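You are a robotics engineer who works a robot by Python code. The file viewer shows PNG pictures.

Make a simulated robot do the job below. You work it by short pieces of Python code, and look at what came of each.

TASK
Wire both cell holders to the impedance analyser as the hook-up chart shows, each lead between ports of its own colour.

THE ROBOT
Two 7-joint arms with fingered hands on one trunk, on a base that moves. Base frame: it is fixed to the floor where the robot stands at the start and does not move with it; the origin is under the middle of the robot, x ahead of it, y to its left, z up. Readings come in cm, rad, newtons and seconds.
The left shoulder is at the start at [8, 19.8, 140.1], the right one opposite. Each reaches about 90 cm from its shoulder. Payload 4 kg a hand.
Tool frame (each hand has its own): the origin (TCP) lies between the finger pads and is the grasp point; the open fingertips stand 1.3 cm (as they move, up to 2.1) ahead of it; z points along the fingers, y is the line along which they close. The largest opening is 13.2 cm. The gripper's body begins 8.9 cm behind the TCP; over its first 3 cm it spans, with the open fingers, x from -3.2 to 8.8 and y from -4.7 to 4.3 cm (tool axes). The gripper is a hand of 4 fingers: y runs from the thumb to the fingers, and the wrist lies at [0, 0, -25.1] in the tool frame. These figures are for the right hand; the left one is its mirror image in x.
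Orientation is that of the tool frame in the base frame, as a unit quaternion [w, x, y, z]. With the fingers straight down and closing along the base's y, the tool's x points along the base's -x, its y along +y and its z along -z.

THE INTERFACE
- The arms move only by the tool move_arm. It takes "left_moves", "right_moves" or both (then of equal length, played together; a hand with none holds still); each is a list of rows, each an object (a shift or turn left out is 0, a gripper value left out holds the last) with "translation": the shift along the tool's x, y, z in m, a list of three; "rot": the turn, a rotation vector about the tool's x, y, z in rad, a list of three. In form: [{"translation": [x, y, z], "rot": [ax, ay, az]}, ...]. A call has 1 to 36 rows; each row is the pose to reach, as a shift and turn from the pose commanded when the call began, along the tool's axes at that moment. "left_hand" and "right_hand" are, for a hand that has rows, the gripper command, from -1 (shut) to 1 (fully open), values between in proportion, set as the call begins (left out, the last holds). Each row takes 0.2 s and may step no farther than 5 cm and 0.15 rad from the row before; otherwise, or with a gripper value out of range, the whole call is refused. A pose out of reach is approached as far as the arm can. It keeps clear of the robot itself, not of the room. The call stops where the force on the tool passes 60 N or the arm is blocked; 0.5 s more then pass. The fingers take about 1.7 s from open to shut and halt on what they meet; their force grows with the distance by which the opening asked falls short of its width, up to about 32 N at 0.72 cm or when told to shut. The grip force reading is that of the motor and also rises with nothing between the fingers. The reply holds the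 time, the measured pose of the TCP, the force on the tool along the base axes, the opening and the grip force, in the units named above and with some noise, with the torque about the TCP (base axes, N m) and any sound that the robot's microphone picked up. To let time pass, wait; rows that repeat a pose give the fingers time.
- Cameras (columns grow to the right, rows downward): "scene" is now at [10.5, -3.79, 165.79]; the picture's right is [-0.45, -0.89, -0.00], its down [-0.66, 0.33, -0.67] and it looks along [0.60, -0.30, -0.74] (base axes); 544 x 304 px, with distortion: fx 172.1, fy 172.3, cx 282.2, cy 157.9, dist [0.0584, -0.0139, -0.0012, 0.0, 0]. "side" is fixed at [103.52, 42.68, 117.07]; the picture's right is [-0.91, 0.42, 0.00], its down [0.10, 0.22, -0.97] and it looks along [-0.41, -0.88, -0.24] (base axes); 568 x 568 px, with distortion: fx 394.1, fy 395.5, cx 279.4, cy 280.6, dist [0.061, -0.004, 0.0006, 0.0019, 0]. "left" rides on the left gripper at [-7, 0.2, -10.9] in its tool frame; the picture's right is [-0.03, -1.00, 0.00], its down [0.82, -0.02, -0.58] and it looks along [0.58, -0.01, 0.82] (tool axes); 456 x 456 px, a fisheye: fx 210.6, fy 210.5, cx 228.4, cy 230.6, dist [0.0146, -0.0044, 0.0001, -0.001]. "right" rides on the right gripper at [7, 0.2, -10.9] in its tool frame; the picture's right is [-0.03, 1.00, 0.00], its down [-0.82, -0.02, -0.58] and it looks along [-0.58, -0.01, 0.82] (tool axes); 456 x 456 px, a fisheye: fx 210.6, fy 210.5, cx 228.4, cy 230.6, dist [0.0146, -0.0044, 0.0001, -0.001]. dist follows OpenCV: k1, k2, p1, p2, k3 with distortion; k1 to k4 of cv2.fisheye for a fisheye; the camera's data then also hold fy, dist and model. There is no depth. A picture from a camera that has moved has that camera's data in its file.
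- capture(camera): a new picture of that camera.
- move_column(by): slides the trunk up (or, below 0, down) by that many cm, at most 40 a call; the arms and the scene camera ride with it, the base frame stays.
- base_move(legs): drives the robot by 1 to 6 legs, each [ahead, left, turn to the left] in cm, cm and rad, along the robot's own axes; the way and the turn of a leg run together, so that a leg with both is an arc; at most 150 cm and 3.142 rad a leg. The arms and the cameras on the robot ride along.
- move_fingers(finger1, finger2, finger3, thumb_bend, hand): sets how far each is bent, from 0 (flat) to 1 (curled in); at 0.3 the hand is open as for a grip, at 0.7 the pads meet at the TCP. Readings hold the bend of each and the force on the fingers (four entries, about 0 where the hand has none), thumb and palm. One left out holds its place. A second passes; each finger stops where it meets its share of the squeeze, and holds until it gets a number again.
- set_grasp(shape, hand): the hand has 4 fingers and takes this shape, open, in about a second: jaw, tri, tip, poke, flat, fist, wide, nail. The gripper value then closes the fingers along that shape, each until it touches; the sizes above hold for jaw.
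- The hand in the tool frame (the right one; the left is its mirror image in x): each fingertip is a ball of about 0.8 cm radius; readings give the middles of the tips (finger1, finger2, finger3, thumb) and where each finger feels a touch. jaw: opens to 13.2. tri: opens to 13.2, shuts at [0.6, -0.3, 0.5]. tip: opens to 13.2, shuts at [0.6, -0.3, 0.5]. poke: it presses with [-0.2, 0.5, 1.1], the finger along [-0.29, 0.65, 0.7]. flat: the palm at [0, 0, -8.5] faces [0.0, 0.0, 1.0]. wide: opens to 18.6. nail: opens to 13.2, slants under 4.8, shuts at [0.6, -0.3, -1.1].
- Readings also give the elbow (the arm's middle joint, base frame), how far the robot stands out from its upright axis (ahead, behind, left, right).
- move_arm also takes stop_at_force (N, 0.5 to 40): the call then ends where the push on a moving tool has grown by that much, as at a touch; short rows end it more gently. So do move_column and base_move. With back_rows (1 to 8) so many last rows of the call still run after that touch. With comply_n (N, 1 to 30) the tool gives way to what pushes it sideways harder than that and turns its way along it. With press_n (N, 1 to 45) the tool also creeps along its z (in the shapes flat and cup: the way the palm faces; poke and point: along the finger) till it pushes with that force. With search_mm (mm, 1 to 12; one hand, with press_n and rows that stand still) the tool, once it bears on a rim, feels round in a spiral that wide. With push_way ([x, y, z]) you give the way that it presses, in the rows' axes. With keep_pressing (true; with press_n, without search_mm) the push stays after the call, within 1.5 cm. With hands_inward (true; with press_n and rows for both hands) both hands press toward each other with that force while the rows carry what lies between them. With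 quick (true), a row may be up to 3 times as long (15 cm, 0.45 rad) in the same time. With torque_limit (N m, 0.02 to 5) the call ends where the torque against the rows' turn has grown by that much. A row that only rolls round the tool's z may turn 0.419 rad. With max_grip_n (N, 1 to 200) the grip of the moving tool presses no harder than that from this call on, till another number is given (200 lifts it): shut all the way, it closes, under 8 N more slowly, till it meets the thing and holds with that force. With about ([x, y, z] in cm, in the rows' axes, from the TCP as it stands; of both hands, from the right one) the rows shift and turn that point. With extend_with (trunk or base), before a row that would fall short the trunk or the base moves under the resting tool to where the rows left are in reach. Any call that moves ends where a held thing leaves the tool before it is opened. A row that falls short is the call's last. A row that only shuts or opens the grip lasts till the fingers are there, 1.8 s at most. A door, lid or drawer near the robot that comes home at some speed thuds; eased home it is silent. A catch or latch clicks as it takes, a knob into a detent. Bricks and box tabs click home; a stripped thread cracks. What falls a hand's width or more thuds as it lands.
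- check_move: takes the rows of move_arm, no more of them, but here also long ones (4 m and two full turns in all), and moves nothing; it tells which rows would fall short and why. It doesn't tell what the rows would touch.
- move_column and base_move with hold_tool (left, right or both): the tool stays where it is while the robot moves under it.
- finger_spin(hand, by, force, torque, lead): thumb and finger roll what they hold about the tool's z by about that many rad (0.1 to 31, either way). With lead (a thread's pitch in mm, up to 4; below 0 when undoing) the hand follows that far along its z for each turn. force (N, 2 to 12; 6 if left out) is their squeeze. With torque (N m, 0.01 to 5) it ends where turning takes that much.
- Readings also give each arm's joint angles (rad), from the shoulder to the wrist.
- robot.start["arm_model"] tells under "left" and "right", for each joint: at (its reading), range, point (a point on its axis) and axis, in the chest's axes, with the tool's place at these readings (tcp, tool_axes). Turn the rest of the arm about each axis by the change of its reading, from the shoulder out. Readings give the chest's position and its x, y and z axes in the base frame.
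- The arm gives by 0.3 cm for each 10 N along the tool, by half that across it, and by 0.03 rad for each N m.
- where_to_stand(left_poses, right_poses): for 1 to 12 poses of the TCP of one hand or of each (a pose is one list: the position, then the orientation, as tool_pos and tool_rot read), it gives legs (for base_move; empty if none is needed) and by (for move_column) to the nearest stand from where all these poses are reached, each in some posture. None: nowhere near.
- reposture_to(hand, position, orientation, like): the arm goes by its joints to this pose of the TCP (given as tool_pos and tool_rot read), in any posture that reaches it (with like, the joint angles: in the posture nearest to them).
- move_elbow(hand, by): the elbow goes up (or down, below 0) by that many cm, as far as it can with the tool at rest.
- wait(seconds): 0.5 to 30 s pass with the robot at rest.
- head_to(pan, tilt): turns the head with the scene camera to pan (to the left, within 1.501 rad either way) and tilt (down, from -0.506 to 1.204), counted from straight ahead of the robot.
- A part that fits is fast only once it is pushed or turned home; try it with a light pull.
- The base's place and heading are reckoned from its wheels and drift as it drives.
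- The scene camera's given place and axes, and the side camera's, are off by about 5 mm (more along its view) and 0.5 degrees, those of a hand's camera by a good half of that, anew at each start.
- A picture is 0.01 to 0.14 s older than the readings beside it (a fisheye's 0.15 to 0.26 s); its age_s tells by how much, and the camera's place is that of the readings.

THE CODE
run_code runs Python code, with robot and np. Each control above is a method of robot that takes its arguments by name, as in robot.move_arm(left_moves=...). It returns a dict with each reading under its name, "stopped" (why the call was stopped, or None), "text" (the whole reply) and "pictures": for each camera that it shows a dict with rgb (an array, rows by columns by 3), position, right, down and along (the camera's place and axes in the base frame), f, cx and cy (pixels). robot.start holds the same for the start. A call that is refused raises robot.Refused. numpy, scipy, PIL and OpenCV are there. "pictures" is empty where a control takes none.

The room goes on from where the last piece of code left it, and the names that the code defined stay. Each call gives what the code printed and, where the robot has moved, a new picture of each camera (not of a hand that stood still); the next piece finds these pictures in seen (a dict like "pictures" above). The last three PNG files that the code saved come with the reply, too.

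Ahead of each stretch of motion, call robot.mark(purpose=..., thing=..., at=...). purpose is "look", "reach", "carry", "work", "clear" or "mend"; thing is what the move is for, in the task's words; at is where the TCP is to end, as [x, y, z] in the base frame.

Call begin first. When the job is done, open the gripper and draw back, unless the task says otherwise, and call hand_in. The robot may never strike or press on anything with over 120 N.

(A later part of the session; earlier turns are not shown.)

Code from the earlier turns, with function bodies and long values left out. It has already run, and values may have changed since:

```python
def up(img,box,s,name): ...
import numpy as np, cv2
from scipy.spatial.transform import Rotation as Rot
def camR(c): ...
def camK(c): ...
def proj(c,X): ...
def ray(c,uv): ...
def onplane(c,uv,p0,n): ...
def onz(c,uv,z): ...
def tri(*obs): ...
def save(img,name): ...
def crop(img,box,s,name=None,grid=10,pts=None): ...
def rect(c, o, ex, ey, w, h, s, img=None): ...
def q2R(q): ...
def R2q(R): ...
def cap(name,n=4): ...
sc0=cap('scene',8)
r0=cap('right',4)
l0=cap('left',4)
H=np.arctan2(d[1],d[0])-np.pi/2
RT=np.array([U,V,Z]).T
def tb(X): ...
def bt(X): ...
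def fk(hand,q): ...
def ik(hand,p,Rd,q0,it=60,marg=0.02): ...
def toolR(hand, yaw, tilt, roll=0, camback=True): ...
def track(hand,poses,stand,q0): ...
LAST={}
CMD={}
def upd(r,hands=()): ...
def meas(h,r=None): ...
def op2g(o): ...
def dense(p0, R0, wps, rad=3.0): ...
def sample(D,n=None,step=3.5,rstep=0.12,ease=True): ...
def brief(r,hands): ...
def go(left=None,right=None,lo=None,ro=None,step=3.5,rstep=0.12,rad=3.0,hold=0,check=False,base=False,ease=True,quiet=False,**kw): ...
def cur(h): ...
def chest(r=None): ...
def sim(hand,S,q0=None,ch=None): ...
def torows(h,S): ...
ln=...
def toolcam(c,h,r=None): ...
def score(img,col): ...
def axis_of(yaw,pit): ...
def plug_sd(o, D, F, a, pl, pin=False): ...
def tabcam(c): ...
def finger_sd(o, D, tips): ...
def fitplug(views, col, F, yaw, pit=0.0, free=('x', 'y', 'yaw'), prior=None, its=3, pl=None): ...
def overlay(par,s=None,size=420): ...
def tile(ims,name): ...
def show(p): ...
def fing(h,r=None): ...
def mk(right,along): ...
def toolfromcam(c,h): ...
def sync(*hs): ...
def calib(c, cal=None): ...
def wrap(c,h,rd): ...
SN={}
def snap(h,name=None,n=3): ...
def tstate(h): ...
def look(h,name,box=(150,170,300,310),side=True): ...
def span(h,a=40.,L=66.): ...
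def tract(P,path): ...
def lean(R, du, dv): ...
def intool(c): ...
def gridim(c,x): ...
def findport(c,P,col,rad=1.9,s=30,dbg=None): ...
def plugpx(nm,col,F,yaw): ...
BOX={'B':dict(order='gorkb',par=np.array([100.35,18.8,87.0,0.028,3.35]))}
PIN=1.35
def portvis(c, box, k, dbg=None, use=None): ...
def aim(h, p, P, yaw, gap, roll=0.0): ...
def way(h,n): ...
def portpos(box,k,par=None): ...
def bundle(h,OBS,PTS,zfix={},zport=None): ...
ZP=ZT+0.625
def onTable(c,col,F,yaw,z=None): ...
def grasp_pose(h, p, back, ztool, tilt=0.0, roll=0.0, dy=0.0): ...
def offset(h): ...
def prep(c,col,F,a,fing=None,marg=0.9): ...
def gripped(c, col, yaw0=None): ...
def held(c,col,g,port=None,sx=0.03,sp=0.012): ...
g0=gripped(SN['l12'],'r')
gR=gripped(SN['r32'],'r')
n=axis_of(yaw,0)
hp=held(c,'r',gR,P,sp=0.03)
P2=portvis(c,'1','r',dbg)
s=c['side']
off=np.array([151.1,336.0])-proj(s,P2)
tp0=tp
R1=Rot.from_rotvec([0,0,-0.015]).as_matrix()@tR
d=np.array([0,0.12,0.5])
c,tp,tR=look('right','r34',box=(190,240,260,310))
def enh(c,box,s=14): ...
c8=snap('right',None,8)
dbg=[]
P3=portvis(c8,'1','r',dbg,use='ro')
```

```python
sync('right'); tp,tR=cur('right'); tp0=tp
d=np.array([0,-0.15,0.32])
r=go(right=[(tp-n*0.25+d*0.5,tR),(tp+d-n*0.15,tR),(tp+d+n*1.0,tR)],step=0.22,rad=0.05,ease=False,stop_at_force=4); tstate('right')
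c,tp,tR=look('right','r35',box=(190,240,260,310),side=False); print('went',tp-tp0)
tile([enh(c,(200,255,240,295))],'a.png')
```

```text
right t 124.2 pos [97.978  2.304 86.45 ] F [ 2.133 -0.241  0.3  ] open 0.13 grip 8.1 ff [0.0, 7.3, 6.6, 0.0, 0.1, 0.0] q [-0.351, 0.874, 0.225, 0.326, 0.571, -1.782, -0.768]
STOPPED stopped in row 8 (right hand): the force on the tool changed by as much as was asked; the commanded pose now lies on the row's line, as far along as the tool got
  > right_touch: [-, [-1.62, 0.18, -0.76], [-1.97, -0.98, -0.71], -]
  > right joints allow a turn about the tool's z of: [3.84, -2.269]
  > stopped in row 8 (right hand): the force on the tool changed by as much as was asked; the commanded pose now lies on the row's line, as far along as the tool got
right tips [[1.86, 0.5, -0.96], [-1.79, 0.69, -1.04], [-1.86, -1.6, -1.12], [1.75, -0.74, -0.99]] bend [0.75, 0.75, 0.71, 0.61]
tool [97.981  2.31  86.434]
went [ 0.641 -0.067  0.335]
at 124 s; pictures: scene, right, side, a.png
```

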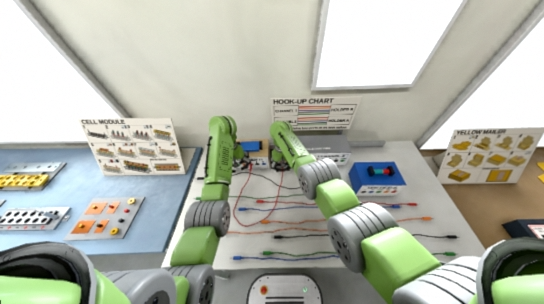

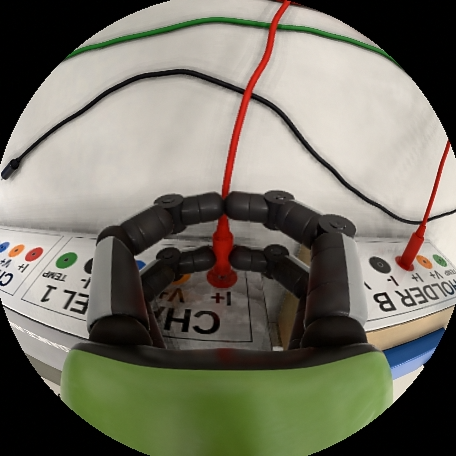

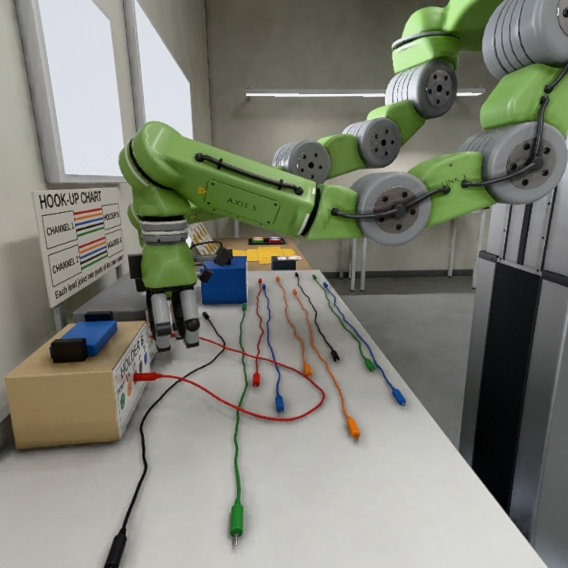

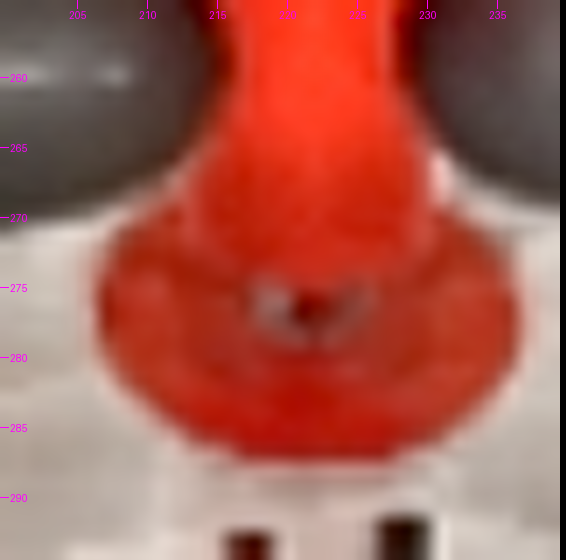

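```python
def heard(r): return [l for l in r['text'].split('\n') if l.startswith('heard')]
def home(h,n,F=16,rows=8,grip=18):
    sync(h); p0=cur(h)[0]
    r=go(**{h:[cur(h)],h[0]+'o':0},hold=rows,press_n=F,push_way=way(h,n),max_grip_n=grip); sync(h)
    print('pressed in',round((cur(h)[0]-p0)@n,2),heard(r)); return r
def pull(h,n,F=4):
    sync(h); p0=cur(h)[0]
    r=go(**{h:[cur(h)]},hold=4,press_n=F,push_way=way(h,-n)); sync(h)
    d=(cur(h)[0]-p0)@n; print('pull moved',round(d,2),heard(r)); return d
r=home('right',n)
if heard(r): pull('right',n)
c,tp,tR=look('right','r36',box=(190,220,260,310),side=True)
```

```text
right t 125.8 pos [98.812  2.285 86.19 ] F [-16.671  -1.564   1.8  ] open 0.04 grip 18.2 ff [0.0, 17.1, 23.1, 0.1, 0.1, 0.0] q [-0.347, 1.147, -0.122, 0.297, 0.503, -1.637, -0.826]
  > left_mean force: [-0.09, 0.17, 0.24]
  > right_mean force: [-10.78, 2.97, 1.54]
  > right_touch: [-, [-1.61, 0.27, -0.65], [-2.09, -1.01, -0.7], -]
  > right hand out of reach, approached as far as the arm can: row 7 (row 7: the arm is stretched; short by 0.0 cm and 0.0 rad)
  > right joints allow a turn about the tool's z of: [0.0, 0.0]
  > heard: snap
pressed in 0.83 ['heard: snap']
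right t 127.3 pos [98.424  2.177 86.53 ] F [ 8.941  1.018 -3.   ] open 0.03 grip 17.8 ff [0.1, 16.2, 14.9, 0.1, 0.1, 0.0] q [-0.349, 0.918, 0.223, 0.246, 0.55, -1.733, -0.791]
  > left_mean force: [0.07, 0.05, 0.0]
  > right_mean force: [4.4, -1.72, -2.14]
  > right_touch: [-, [-1.67, 0.23, -0.57], [-2.09, -0.99, -0.53], -]
  > right joints allow a turn about the tool's z of: [3.84, -2.269]
pull moved -0.46 []
tool [98.348  2.211 86.514]
at 127 s; pictures: scene, right, side, a.png
```

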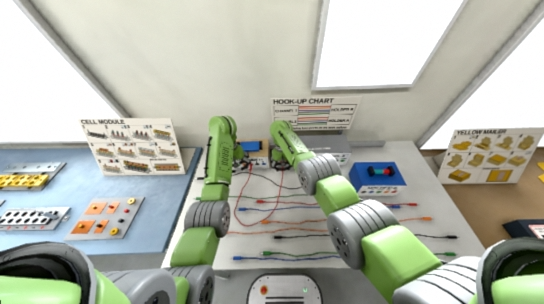

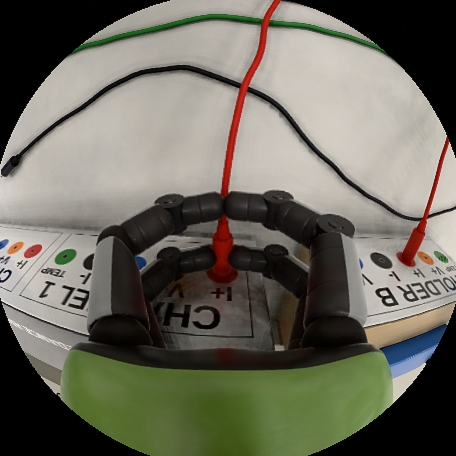

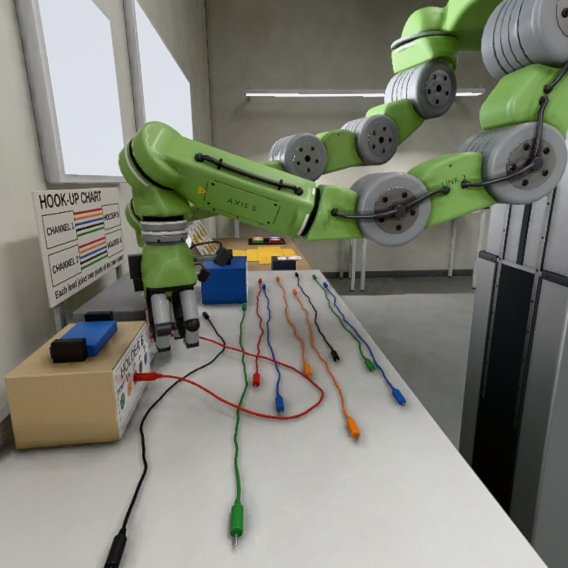

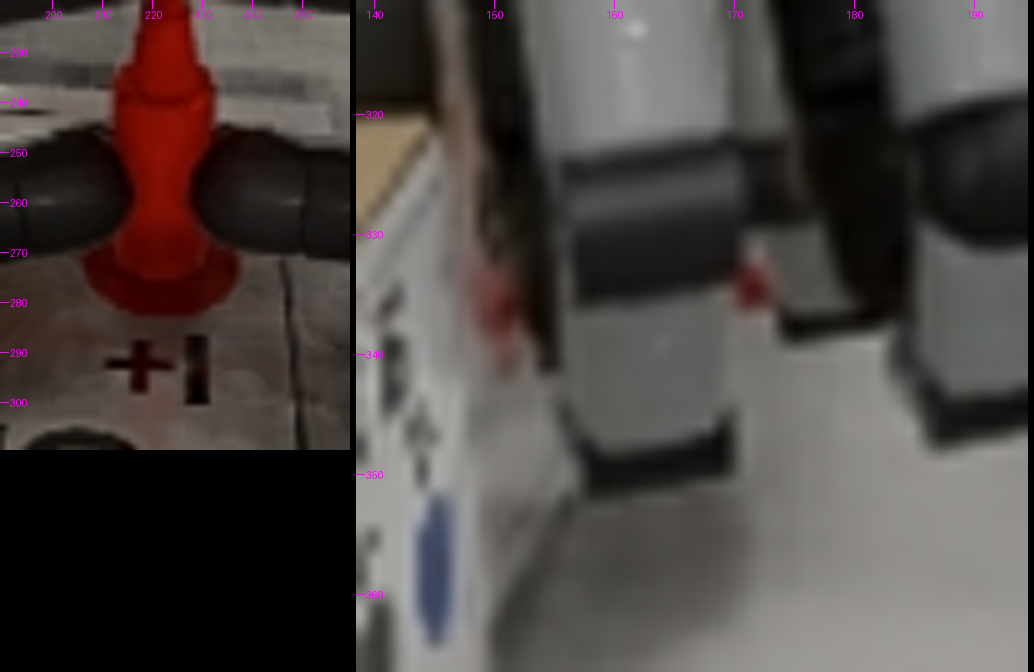

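```python
def release(h,o=2.1):
    sync(h); go(**{h:[cur(h)],h[0]+'o':o},quiet=True); sync(h); return cur(h)
def hover(h,face,yaw,up=6.,back=1.5):
    R=toolR(h,yaw,-0.02); sg=1 if h=='left' else -1
    return np.array([face[0],face[1],ZP+up])-axis_of(yaw,0)*back-R@[sg*1.8,0,-0.95],R
robot.mark(purpose="clear",thing="red lead's plug in channel 1",at=[float(x) for x in bt([92,-5,94])])
tp,tR=release('right'); sync('left')
hr=hover('right',(68.1,-45.3),-np.pi/2,up=10); hl=hover('left',(68.1,29.4),np.pi/2,up=11)
wr=[(tp+[-0.7,0,4.5],tR),(np.array([88,-8,96]),toolR('right',-0.4,0)),(np.array([73,-30,96]),toolR('right',-1.25,0)),hr]
wl=[(np.array([82,25,95]),toolR('left',1.0,0)),hl]
robot.mark(purpose="reach",thing="orange lead's plugs",at=[float(x) for x in bt(hr[0])])
c_=go(left=wl,right=wr,check=True,step=3.2,rad=4)
if 'every row' in c_['text']:
    r=go(left=wl,right=wr,step=3.2,rad=4)
    r=upd(robot.move_column(by=-4),['left','right']); print(r['chest position'])
    cr=snap('right','r37'); cl=snap('left','l37')
    pr_=onTable(cr,'o',(68.1,-45.3),-np.pi/2); pl_=onTable(cl,'o',(68.1,29.4),np.pi/2)
    tile(overlay(pr_)+overlay(pl_),'a.png')
```

```text
20 left hand would fall short: row 18, 19, 20 (row 18: the arm would meet the robot's body; short by 1.2 cm and 0.052 rad; the last pose is in reach with the trunk moved by 5.0 cm; with extend_with the robot looks for a place from which the rows are in reach)
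left fingertips at the last pose, as now bent (base frame): [[73.9, -2.8, 93.9], [75.3, 0.5, 93.8], [71.7, 1.9, 93.8], [70.4, -1.5, 93.9]]
right fingertips at the last pose, as now bent (base frame): [[50.5, -62.8, 92.6], [49.2, -66.2, 92.5], [45.7, -64.8, 92.5], [47.1, -61.5, 92.6]]
at 130 s; pictures: scene, right, side
```

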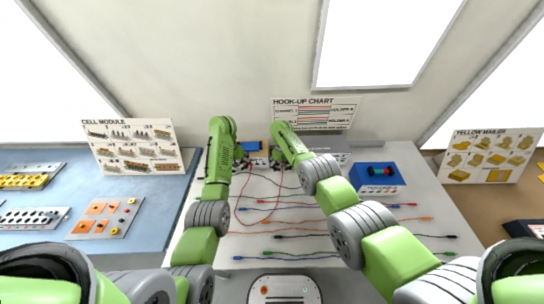

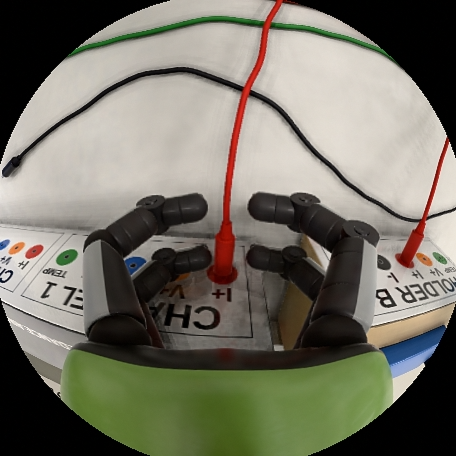

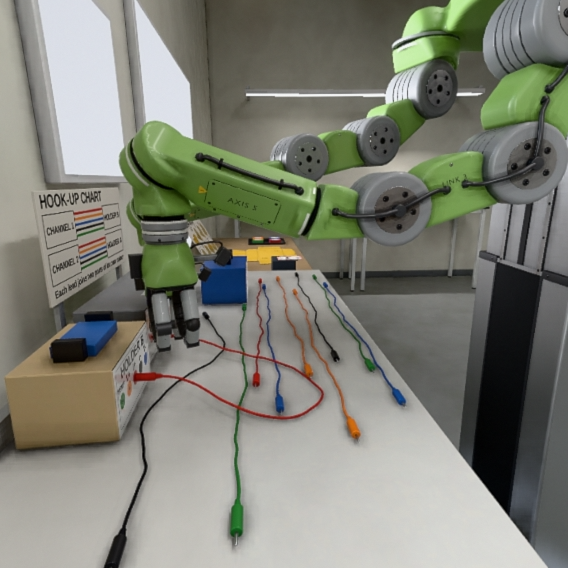

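```python
hr=hover('right',(68.1,-45.3),-np.pi/2,up=5.5); hl=hover('left',(68.1,29.4),np.pi/2,up=5.0)
wr=[(tp+[-0.7,0,4.5],tR),(np.array([88,-8,95]),toolR('right',-0.4,0)),(np.array([73,-30,93]),toolR('right',-1.25,0)),hr]
wl=[(np.array([80,26,91]),toolR('left',1.1,0)),hl]
c_=go(left=wl,right=wr,check=True,step=3.2,rad=4)
c2=go(left=wl+[hover('left',(68.1,29.4),np.pi/2,up=0)],check=True,step=3.2,rad=4)
if 'every row' in c_['text'] and 'every row' in c2['text']:
    r=go(left=wl,right=wr,step=3.2,rad=4,hold=2)
    cr=snap('right','r37'); cl=snap('left','l37')
    pr_=onTable(cr,'o',(68.1,-45.3),-np.pi/2); pl_=onTable(cl,'o',(68.1,29.4),np.pi/2)
    tile(overlay(pr_)+overlay(pl_),'a.png')
```

```text
20 every row is in reach
left fingertips at the last pose, as now bent (base frame): [[74.0, -2.8, 87.9], [75.4, 0.5, 87.8], [71.7, 1.9, 87.8], [70.4, -1.5, 87.9]]
right fingertips at the last pose, as now bent (base frame): [[50.5, -62.8, 88.1], [49.2, -66.2, 88.0], [45.7, -64.8, 88.0], [47.1, -61.5, 88.1]]
13 every row is in reach
left fingertips at the last pose, as now bent (base frame): [[74.0, -2.8, 82.9], [75.4, 0.5, 82.8], [71.7, 1.9, 82.8], [70.4, -1.6, 82.9]]
left t 133.0 pos [79.521 25.632 90.89 ] F [-0.963  0.268  0.   ] open 2.29 grip 0.0 ff [0.0, 0.1, 0.0, 0.0, 0.0, 0.1] q [0.115, -0.358, 0.963, 1.379, 2.072, 2.606, 1.497]
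right t 133.0 pos [ 77.733 -23.043  93.71 ] F [-0.704  0.155 -0.2  ] open 2.13 grip 0.1 ff [0.0, 0.0, 0.0, 0.0, 0.0, 0.0] q [0.152, -0.737, 1.628, 0.942, 0.86, -2.307, 0.091]
STOPPED stopped in row 14 (right hand): the arm was blocked (upper arm on the robot's body); the commanded pose is now the measured one
  > left joints allow a turn about the tool's z of: [4.712, -1.745]
  > right joints allow a turn about the tool's z of: [2.793, -3.491]
  > the right upper arm leant on something, up to 113 N
  > hardest press of base, trunk or arm so far: 113 N
  > stops so far: 1
  > stopped in row 14 (right hand): the arm was blocked (upper arm on the robot's body); the commanded pose is now the measured one
plug face [ 68.11  -47.255  82.625] yaw -1.063 rms 0.578
plug face [67.861 29.278 82.625] yaw 1.597 rms 0.065
at 133 s; hardest press of base, trunk or arm so far: 113 N; pictures: scene, right, left, side, a.png
```

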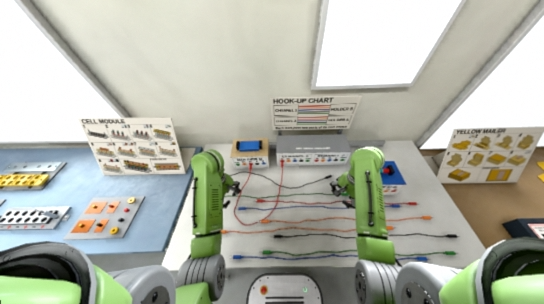

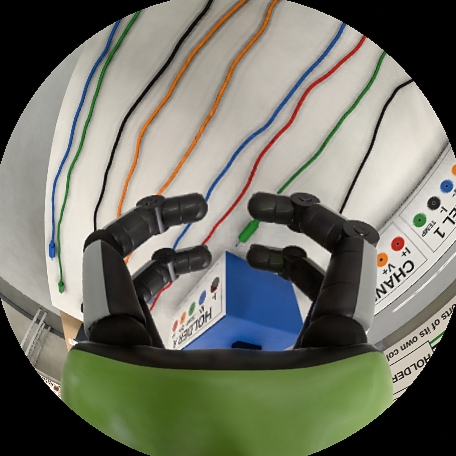

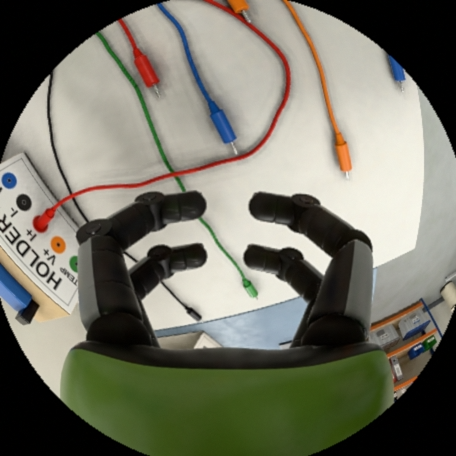

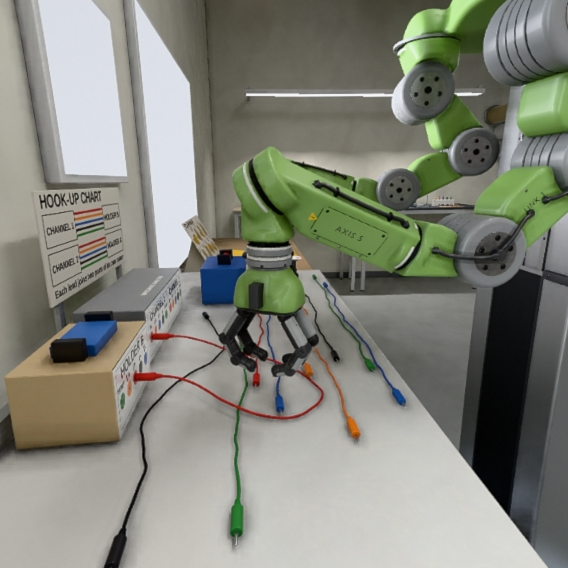

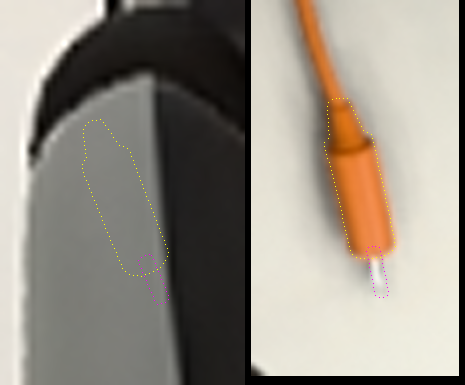

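```python
print(LAST['text'])
for h in ('right','left'):
    p_,R_,pts,axs=fk(h,LAST[h+'_joint angles']); print(h,pts)
for q in ([0.658,-0.709,1.433,1.187,0,0,0],[0.084,-0.609,1.63,0.976,0,0,0]): print(fk('right',q)[2][2:4])
print(fk('left',[0.853,-0.674,1.616,1.108,0,0,0])[2][2:4])
s=snap('side','s38',6); cp,cR=chest()
pp=[tb(cp+cR@x) for h in ('right','left') for x in fk(h,LAST[h+'_joint angles'])[2][:4]]
crop(s['rgb']*1.2,(360,0,568,300),4,'a.png',grid=20,pts=proj(s,pp))
tile([crop(l0['rgb'],(150,130,290,360),4,None,grid=20),crop(ln['rgb'],(280,10,456,170),5,None,grid=20)],'b.png')
```

```text
t: 133.0
left_tool_pos: [83.4, -5.01, 90.89]
left_tool_rot: [0.002, 0.933, 0.361, 0.004]
left_contact_force: [-0.8, 0.6, 0.0]
left_ft_torque: [0.02, -0.02, 0.0]
left_opening: 2.29
left_gripper_force: 0.0
left_shape: nail
left_bend: [0.69, 0.68, 0.69, 0.53]
left_finger forces: [0.0, 0.1, 0.0, 0.0, 0.0, 0.1]
left_fingertips: [[-1.76, 1.93, -1.13], [1.76, 2.04, -1.11], [1.77, -1.86, -1.08], [-1.86, -1.97, -1.1]]
left_joint angles: [0.115, -0.358, 0.963, 1.379, 2.072, 2.606, 1.497]
left_elbow: [54.9, 2.5, 107.03]
right_tool_pos: [64.05, -49.71, 93.71]
right_tool_rot: [0.002, 0.621, 0.784, 0.008]
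right_contact_force: [-0.6, 0.4, -0.2]
right_ft_torque: [-0.02, 0.0, -0.03]
right_opening: 2.13
right_gripper_force: 0.1
right_shape: nail
right_bend: [0.69, 0.69, 0.69, 0.54]
right_finger forces: [0.0, 0.0, 0.0, 0.0, 0.0, 0.0]
right_fingertips: [[1.87, 1.91, -1.16], [-1.78, 2.0, -1.11], [-1.74, -1.87, -1.03], [1.87, -1.81, -1.1]]
right_joint angles: [0.152, -0.737, 1.628, 0.942, 0.86, -2.307, 0.091]
right_elbow: [37.28, -34.25, 114.4]
left joints allow a turn about the tool's z of: [4.712, -1.745]
right joints allow a turn about the tool's z of: [2.793, -3.491]
the right upper arm leant on something, up to 113 N
trunk travel left (down, up): [-75.6, 8.4]
robot x, y, heading: [33.8, -11.61, -0.375]
stands out: [51.6, 27.5, 29.6, 31.1]
chest position: [33.8, -11.17, 134.74]
chest axes: [[0.9305, -0.3663, -0.0012], [0.3663, 0.9305, 0.0001], [0.001, -0.0005, 1.0]]
head pan, tilt: [0.002, 0.901]
hardest press of base, trunk or arm so far: 113 N
stops so far: 1
stopped in row 14 (right hand): the arm was blocked (upper arm on the robot's body); the commanded pose is now the measured one
right [[  7.81  -19.62   10.05 ]
 [  7.821 -19.631   0.04 ]
 [ -3.322 -17.928 -12.408]
 [ 11.845 -20.261 -20.138]
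 [ 22.091 -21.831 -21.077]
 [ 41.889 -24.854 -15.666]
 [ 41.952 -24.769 -22.666]]
left [[  7.81   19.89   10.01 ]
 [  7.822  19.878   0.01 ]
 [  2.     19.187 -15.735]
 [ 14.447  20.616 -27.477]
 [ 24.759  21.804 -26.852]
 [ 43.63   23.996 -18.493]
 [ 43.691  23.996 -25.493]]
[[ -0.814 -12.949 -12.72 ]
 [ 10.141 -21.42  -22.892]]
[[ -1.737 -18.832 -13.744]
 [ 14.423 -20.202 -19.421]]
[[  0.949  11.969 -13.123]
 [ 11.281  23.791 -20.077]]
at 133 s; hardest press of base, trunk or arm so far: 113 N; pictures: a.png, b.png
```

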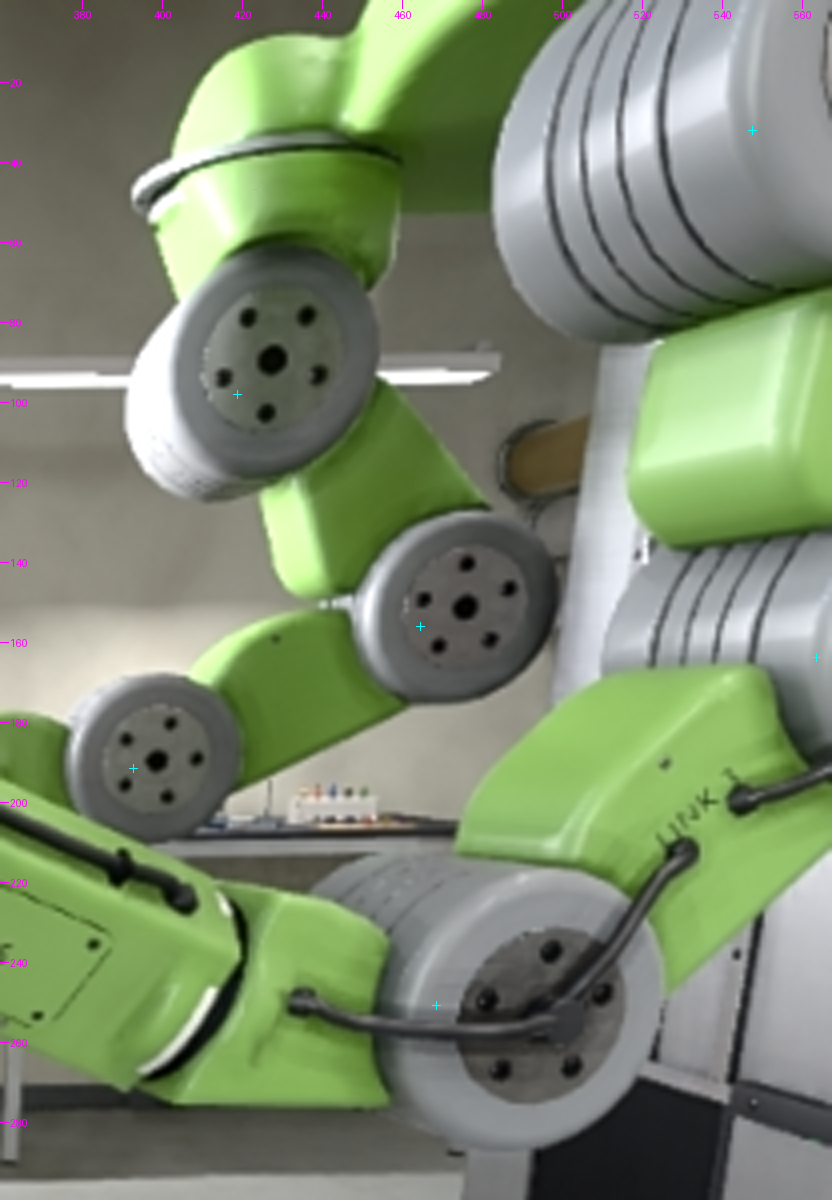

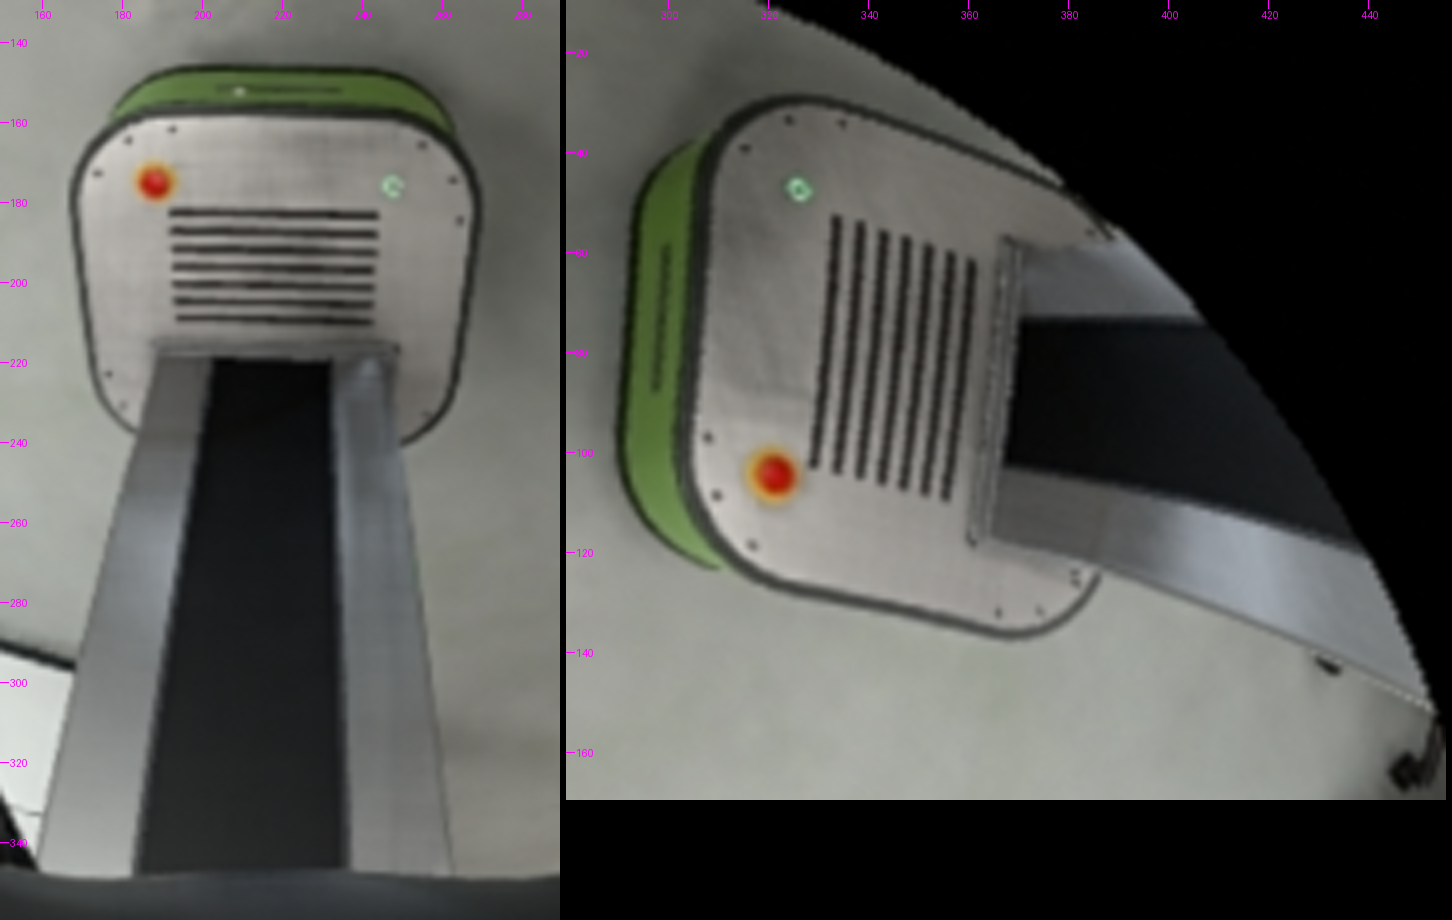

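```python
src6=r'''
def bodyclear(hand,q):
    # plan distance from the third joint's housing (r 6, half width 7.3) to the column (x<-8.8, |y|<13.5)
    _,_,pts,axs=fk(hand,q); c=pts[2][:2]; a=axs[2][:2]; a=a/np.linalg.norm(a); b=np.array([-a[1],a[0]])
    s=np.linspace(-1,1,21)[:,None]
    E=np.vstack([c+a*7.3*s+b*6,c+a*7.3*s-b*6,c+a*7.3+b*6*s,c-a*7.3+b*6*s])
    dx=E[:,0]+8.8; dy=np.abs(E[:,1])-13.5
    return float((np.hypot(np.maximum(dx,0),np.maximum(dy,0))+np.minimum(np.maximum(dx,dy),0)).min())
def worst(hand,w):
    # w: wrist in the chest frame; posture with the third joint bent most
    sg=1 if hand=='left' else -1
    d=w[:2]-np.array([7.82,sg*19.75]); q1=np.arctan2(sg*d[1],d[0]); r=np.linalg.norm(d); D=np.hypot(r,w[2])
    L1,L2,L3=16.78,17.1,30.6
    for q3 in np.linspace(1.658,0,30):
        e=np.array([L1+L2*np.cos(q3),L2*np.sin(q3)]); Le=np.linalg.norm(e)
        cs=(Le**2+D*D-L3**2)/(2*Le*D)
        if abs(cs)<=1:
            q2=np.arctan2(r,-w[2])-np.arccos(cs)-np.arctan2(e[1],e[0]); break
    else: q2=1;q3=0
    return bodyclear(hand,[q1,q2,q3,1,0,0,0]),q1,q2,D
def pathclear(hand,S,ch=None):
    cp,cR=ch or chest(); o=np.array([worst(hand,cR.T@(p-R[:,2]*25.1-cp)) for p,R in S]); i=o[:,0].argmin()
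    return o[i,0],o[:,3].max(),i
'''
open('c.py','w').write(src6); exec(src6)
for h,q in [('right',LAST['right_joint angles']),('right',[0.658,-0.709,1.433,1.187,0,0,0]),('left',[0.853,-0.674,1.616,1.108,0,0,0]),('left',LAST['left_joint angles']),('right',[0.084,-0.609,1.63,0.976,0,0,0])]:
    print(h,round(bodyclear(h,q),2),np.round(worst(h,fk(h,q)[2][5]),2))
for z in (81.7,87,92):
    print('z',z,' rows: ahead of base 22..46, cols: outward of shoulder -25..35')
    for a_ in range(22,50,4):
        print(a_,[round(worst('left',np.array([a_,19.75+o,z+25.1-134.7]))[0],1) for o in range(-25,40,5)])
```

```text
right 0.1 [ 1.38  0.15 -0.64 37.84]
right 0.11 [ 0.08  0.65 -0.71 36.53]
left 0.3 [ 1.32  0.85 -0.56 35.28]
left 5.38 [ 1.95  0.12 -0.59 40.53]
right 1.51 [ 2.99  0.08 -0.5  37.26]
z 81.7  rows: ahead of base 22..46, cols: outward of shoulder -25..35
22 [11.3, 10.9, 9.7, 7.5, 4.2, -0.9, -3.9, -3.6, -3.7, -1.4, 0.8, 2.8, 4.7]
26 [10.0, 9.4, 8.2, 6.3, 3.3, -0.9, -3.7, -2.9, -2.9, -2.2, 0.1, 2.2, 4.4]
30 [9.4, 8.6, 7.3, 5.3, 2.6, -0.9, -3.1, -2.2, -1.8, -1.2, 0.1, 2.3, 4.9]
34 [8.8, 7.9, 6.5, 4.6, 2.1, -0.9, -2.1, -1.3, -0.5, 0.1, 1.5, 3.6, 7.3]
38 [8.2, 7.2, 5.8, 4.0, 1.7, -0.9, -0.7, 0.1, 1.2, 2.4, 4.1, 6.7, 11.7]
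42 [7.7, 6.6, 5.2, 3.5, 1.4, 0.3, 1.3, 2.4, 3.6, 5.1, 7.4, 12.4, 13.8]
46 [10.2, 6.7, 5.1, 3.6, 2.6, 3.1, 4.0, 5.2, 6.7, 8.8, 14.3, 15.0, 17.1]
z 87  rows: ahead of base 22..46, cols: outward of shoulder -25..35
22 [11.3, 11.0, 9.7, 7.5, 4.2, -0.9, -3.9, -3.7, -3.9, -1.5, 0.7, 2.7, 4.5]
26 [10.0, 9.4, 8.2, 6.3, 3.3, -0.9, -3.8, -3.1, -3.1, -2.3, -0.1, 2.1, 4.1]
30 [9.4, 8.6, 7.3, 5.3, 2.6, -0.9, -3.3, -2.3, -1.9, -1.4, -0.1, 2.1, 4.3]
34 [8.8, 7.9, 6.5, 4.6, 2.1, -0.9, -2.3, -1.3, -0.7, -0.1, 1.1, 3.0, 5.9]
38 [8.2, 7.2, 5.8, 4.0, 1.7, -0.9, -0.9, 0.0, 0.9, 2.0, 3.5, 5.6, 9.0]
42 [7.7, 6.6, 5.2, 3.5, 1.4, 0.0, 1.0, 2.0, 3.2, 4.5, 6.4, 9.0, 13.6]
46 [7.7, 6.3, 4.9, 3.3, 2.2, 2.6, 3.5, 4.6, 5.9, 7.5, 9.9, 13.5, 16.4]
z 92  rows: ahead of base 22..46, cols: outward of shoulder -25..35
22 [11.2, 10.9, 9.7, 7.5, 4.2, -0.9, -3.9, -3.7, -3.9, -1.4, 0.8, 2.8, 4.6]
26 [10.0, 9.4, 8.2, 6.3, 3.3, -0.9, -3.8, -3.1, -3.0, -2.2, 0.1, 2.2, 4.2]
30 [9.4, 8.6, 7.3, 5.3, 2.6, -0.9, -3.2, -2.3, -1.8, -1.2, 0.0, 2.2, 4.3]
34 [8.8, 7.9, 6.5, 4.6, 2.1, -0.9, -2.1, -1.3, -0.5, 0.1, 1.3, 3.1, 5.7]
38 [8.2, 7.2, 5.8, 4.0, 1.7, -0.9, -0.7, 0.2, 1.1, 2.2, 3.7, 5.5, 8.3]
42 [7.7, 6.6, 5.2, 3.5, 1.4, 0.3, 1.3, 2.2, 3.3, 4.6, 6.3, 8.5, 12.0]
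46 [7.5, 6.2, 4.9, 3.4, 2.3, 2.7, 3.6, 4.7, 5.9, 7.4, 9.4, 12.3, 16.7]
at 133 s; hardest press of base, trunk or arm so far: 113 N; pictures: none, as the robot has not moved
```

```python
src6=src6.replace("np.linspace(1.658,0,30)","np.linspace(1.658+0.213,0,30)").replace("[q1,q2,q3,1,0,0,0]","[q1,q2,q3-0.213,1,0,0,0]").replace("16.78,17.1,30.6","16.78,17.2,30.72")
open('c.py','w').write(src6); exec(src6)
for h,q in [('right',LAST['right_joint angles']),('right',[0.084,-0.609,1.63,0.976,0,0,0])]:
    print(h,round(bodyclear(h,q),2),np.round(worst(h,fk(h,q)[2][5]),2))
for z in (81.7,88):
    print('z',z,'   ',list(range(-25,50,5)))
    for a_ in range(22,54,4):
        print(a_,[float(round(worst('left',np.array([a_,19.75+o,z+25.1-134.7]))[0],1)) for o in range(-25,50,5)])
def standch(u,v,z=134.7): return bt([u,v,z]),RT
def evalstand(u,v,z,jobs):
    out=[]
    for h,wp in jobs:
        w=[(bt(p),RT@R) for p,R in wp]; S=dense(*w[0],w[1:],3)[::4]; cl,D,i=pathclear(h,S,standch(u,v,z)); out.append((float(round(cl,1)),float(round(D,1))))
    return out
def insp(h,box,k,roll=0.):
    R=toolR(h,BOX['1' if box=='2' else box]['par'][3],0,roll); sg=1 if h=='left' else -1
    return portpos(box,k)-R@[sg*3.0,0,-0.9],R
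jobs=[('right',[hover('right',(68.1,-45.3),-np.pi/2,0),hover('right',(68.1,-45.3),-np.pi/2,6),(np.array([78,-36,90]),toolR('right',-1,0)),(np.array([86,-20,90]),toolR('right',-.5,0)),insp('right','1','o',-0.25)]),
      ('left',[hover('left',(68,29.3),np.pi/2,0),hover('left',(68,29.3),np.pi/2,6),insp('left','B','o',0.25)])]
for u in (33,35.7):
  for v in (-12,-5,1.5,8,12,16,20): print(u,v,evalstand(u,v,134.7,jobs))
```

```text
right 0.1 [-0.06  0.15 -0.75 37.84]
right 1.51 [ 1.29  0.08 -0.62 37.26]
z 81.7     [-25, -20, -15, -10, -5, 0, 5, 10, 15, 20, 25, 30, 35, 40, 45]
22 [11.7, 11.3, 9.9, 7.5, 4.2, -0.9, -3.9, -3.8, -4.1, -1.9, 0.4, 2.5, 4.5, 8.0, 10.1]
26 [10.2, 9.6, 8.3, 6.3, 3.3, -0.9, -3.9, -3.4, -3.5, -2.8, -0.5, 1.9, 4.4, 7.8, 10.8]
30 [9.4, 8.6, 7.3, 5.3, 2.6, -0.9, -3.7, -2.9, -2.3, -1.9, -0.5, 2.1, 5.8, 9.1, 12.6]
34 [8.8, 7.9, 6.5, 4.6, 2.1, -0.9, -2.9, -2.0, -1.3, -0.4, 0.9, 3.9, 8.0, 11.5, 15.5]
38 [8.2, 7.2, 5.8, 4.0, 1.7, -0.9, -1.5, -0.6, 0.4, 1.8, 4.1, 10.7, 11.4, 13.7, 17.3]
42 [8.1, 6.6, 5.2, 3.5, 1.4, -0.5, 0.6, 1.7, 3.2, 5.3, 10.1, 12.5, 14.3, 17.0, 20.5]
46 [8.5, 7.6, 5.5, 3.7, 2.5, 2.8, 3.9, 5.3, 7.6, 10.4, 11.6, 14.1, 16.9, 19.9, 23.8]
50 [11.7, 9.4, 8.3, 8.7, 9.4, 8.9, 10.8, 11.2, 11.4, 13.0, 16.1, 17.5, 20.2, 24.4, 24.2]
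z 88     [-25, -20, -15, -10, -5, 0, 5, 10, 15, 20, 25, 30, 35, 40, 45]
22 [11.9, 11.4, 10.0, 7.5, 4.2, -0.9, -3.6, -3.8, -4.3, -2.0, 0.1, 2.2, 4.1, 6.1, 9.0]
26 [10.3, 9.7, 8.3, 6.3, 3.3, -0.9, -4.0, -3.6, -3.8, -3.0, -0.8, 1.5, 3.7, 6.4, 10.7]
30 [9.4, 8.6, 7.3, 5.3, 2.6, -0.9, -3.9, -3.2, -2.7, -2.2, -0.9, 1.5, 4.0, 9.3, 12.1]
34 [8.8, 7.9, 6.5, 4.6, 2.1, -0.9, -3.2, -2.3, -1.6, -0.8, 0.2, 2.4, 6.1, 11.7, 14.7]
38 [8.2, 7.2, 5.8, 4.0, 1.7, -0.9, -1.9, -1.0, -0.2, 1.0, 2.7, 5.5, 9.9, 13.2, 16.7]
42 [7.7, 6.6, 5.2, 3.5, 1.4, -0.9, -0.1, 0.9, 2.1, 3.8, 6.1, 10.6, 12.6, 15.9, 18.9]
46 [8.6, 6.3, 4.8, 3.1, 1.5, 1.6, 2.6, 3.8, 5.3, 7.5, 11.8, 14.0, 16.0, 18.6, 22.1]
50 [10.2, 9.5, 7.3, 5.6, 4.9, 5.4, 6.3, 7.8, 10.2, 13.2, 14.2, 16.6, 19.2, 21.9, 24.2]
33 -12 [(-1.9, 66.0), (-0.5, 61.8)]
33 -5 [(-0.9, 63.9), (-1.6, 59.9)]
33 1.5 [(0.5, 62.6), (-2.8, 58.8)]
33 8 [(3.7, 62.0), (-0.4, 58.4)]
33 12 [(7.2, 61.9), (1.2, 58.5)]
33 16 [(10.4, 62.1), (2.7, 58.9)]
33 20 [(12.9, 62.5), (4.1, 59.6)]
35.7 -12 [(-2.6, 63.7), (-1.5, 59.5)]
35.7 -5 [(-1.8, 61.5), (-2.4, 57.5)]
35.7 1.5 [(-0.9, 60.2), (-3.4, 56.4)]
35.7 8 [(2.1, 59.5), (-0.6, 56.0)]
35.7 12 [(4.8, 59.4), (1.3, 56.1)]
35.7 16 [(8.8, 59.6), (2.7, 56.5)]
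35.7 20 [(11.6, 60.1), (4.0, 57.2)]
at 133 s; hardest press of base, trunk or arm so far: 113 N; pictures: none, as the robot has not moved
```

```python
print(tri((l0,(188,175)),(ln,(321,104.5))), tri((l0,(247.5,176)),(ln,(326,47))))
zb=tri((l0,(247.5,176)),(ln,(326,47)))[0][2]
print(onz(l0,[(218,157),(167,182),(269,185),(188,219),(248,219)],zb)); print(onz(l0,[(218,146)],5))
tile([crop(ln['rgb'],(90,80,220,190),6,None,grid=10),crop(sc0['rgb'],(170,190,260,270),8,None,grid=10)],'a.png')
tile([crop(r0['rgb'],(0,90,150,170),6,None,grid=10),crop(l0['rgb'],(350,130,456,220),6,None,grid=10)],'b.png')
```

```text
(array([15.688, 12.563, 28.038]), [array([ 0.3, -1. ]), array([1. , 0.4])]) (array([ 16.177, -11.72 ,  29.46 ]), [array([ 0.3, -1. ]), array([1. , 0.4])])
[[ 23.369   0.278  29.46 ]
 [ 12.779  21.601  29.46 ]
 [ 12.199 -20.857  29.46 ]
 [ -5.432  13.896  29.46 ]
 [ -4.774 -13.315  29.46 ]]
[[22.373  1.383  5.   ]]
at 133 s; hardest press of base, trunk or arm so far: 113 N; pictures: a.png, b.png
```

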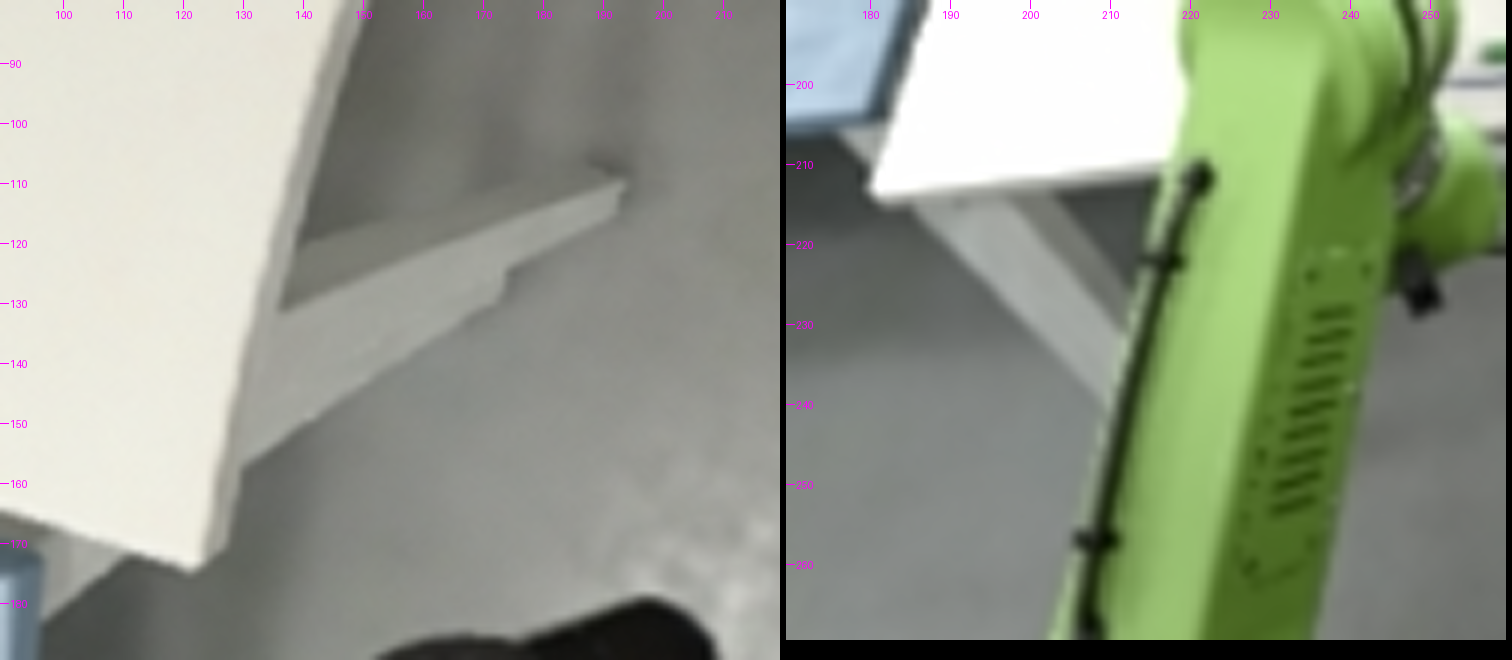

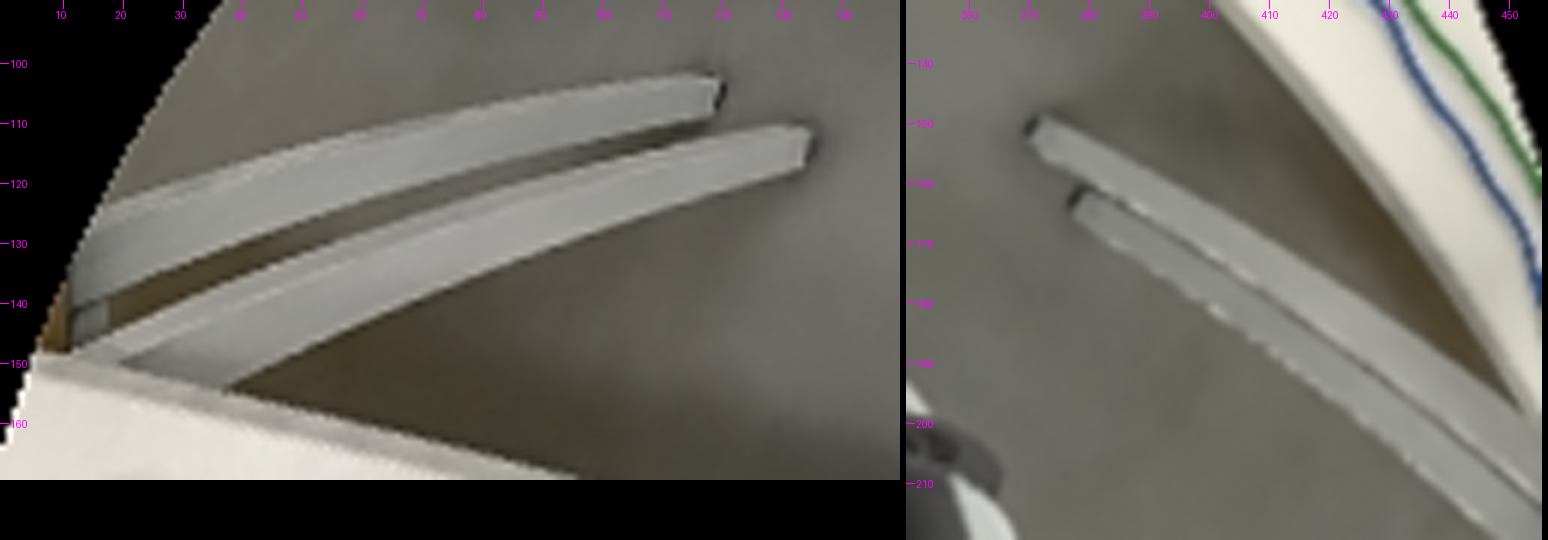

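```python
print('left leg',tb(onz(ln,[(193.5,110),(188,108),(192,115),(173,128)],0)))
print('right legs',tb(onz(r0,[(135,112),(133.5,117),(120,104)],0)), tb(onz(l0,[(370,151),(377,163)],0)))
print('corners',tb(onz(ln,(121,174),82)),tb(onz(r0,(5,148.5),82)))
```

```text
left leg [[57.799 43.668  0.   ]
 [60.829 43.595  0.   ]
 [57.605 46.401  0.   ]
 [64.797 56.189  0.   ]]
right legs [[ 58.267 -71.864   0.   ]
 [ 61.099 -72.096   0.   ]
 [ 55.564 -81.7     0.   ]] [[ 58.171 -71.845   0.   ]
 [ 55.003 -81.685   0.   ]]
corners [54.964 48.379 82.   ] [ 54.402 -67.986  82.   ]
at 133 s; hardest press of base, trunk or arm so far: 113 N; pictures: none, as the robot has not moved
```

```python
_go=go
def go(left=None,right=None,minclear=1.8,**kw):
    if not kw.get('base'):
        for h,w in (('left',left),('right',right)):
            if w is None: continue
            S=dense(*CMD[h],[(bt(p),RT@R) for p,R in w],kw.get('rad',3.0))
            if len(w)>1 or np.linalg.norm(S[0][0]-S[-1][0])>3:
                cl,D,i=pathclear(h,S[::3]+S[-1:])
                if kw.get('check'): print(h,'column clearance',round(cl,1),'at',tb(S[min(3*i,len(S)-1)][0]),'reach',round(D,1))
                elif cl<minclear: raise RuntimeError(f'{h}: column clearance {cl:.1f} at {tb(S[min(3*i,len(S)-1)][0])}')
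    return _go(left=left,right=right,**kw)
def safego(**kw):
    c_=go(check=True,**{k:v for k,v in kw.items() if k in('left','right','step','rad','rstep')})
    if 'every row' not in c_['text']: raise RuntimeError('not in reach')
    return go(**kw)
robot.mark(purpose="mend",thing="stand farther left, so the upper arms clear the column",at=[float(x) for x in bt([77.7,-9,93.7])])
r=upd(robot.base_move(legs=[[0,14,0]])); print(r['stopped'],tb(r['robot x, y, heading'][:2]+[0]),r['robot x, y, heading'][2]-H)
sync('left','right'); print(cur('left')[0],cur('right')[0])
hr=hover('right',(68.1,-45.3),-np.pi/2,up=5.5); hl=hover('left',(67.9,29.3),1.597,up=5.0)
wr=[(np.array([81,-15,93]),toolR('right',-1.0,0)),(np.array([77,-28,92]),toolR('right',-1.35,0)),hr]
wl=[(np.array([78,29,90]),toolR('left',1.35,0)),hl]
go(left=wl,right=wr,check=True)
for h,w in (('right',wr),('left',wl)):
    S=sample(dense(*CMD[h],[(bt(p),RT@R) for p,R in w]),10); Q=sim(h,S); print(h,[float(round(pathclear(h,[s_])[0],1)) for s_ in S],[round(bodyclear(h,q),1) for q in Q])
```

```text
stopped in leg 1: the robot was blocked (trunk on the other arm, right, 1.22 m up); the commanded pose is now the measured one [35.586 15.347  0.   ] 0.0018160209392955595
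[79.654 39.597 90.785] [77.849 -8.931 93.632]
left column clearance -0.6 at [78.914 34.854 90.434] reach 40.6
right column clearance 0.0 at [77.849 -8.931 93.632] reach 50.7
12 every row is in reach
left fingertips at the last pose, as now bent (base frame): [[74.0, -2.8, 87.9], [75.3, 0.6, 87.8], [71.6, 1.9, 87.8], [70.4, -1.6, 87.9]]
right fingertips at the last pose, as now bent (base frame): [[50.8, -62.9, 88.2], [49.5, -66.3, 88.1], [46.0, -64.9, 88.1], [47.4, -61.6, 88.2]]
right [1.0, 2.9, 3.5, 3.8, 4.2, 4.4, 4.7, 5.9, 7.9, 9.7] [1.7, 3.8, 4.4, 4.8, 5.3, 5.5, 5.7, 6.4, 7.2, 7.7]
left [0.4, -0.3, -0.0, 1.1, 2.0, 2.6, 3.1, 3.7, 4.2, 4.4] [5.0, 4.5, 4.1, 3.9, 3.6, 3.3, 3.3, 3.7, 4.2, 4.4]
at 137 s; hardest press of base, trunk or arm so far: 113 N; pictures: scene, right, left, side
```

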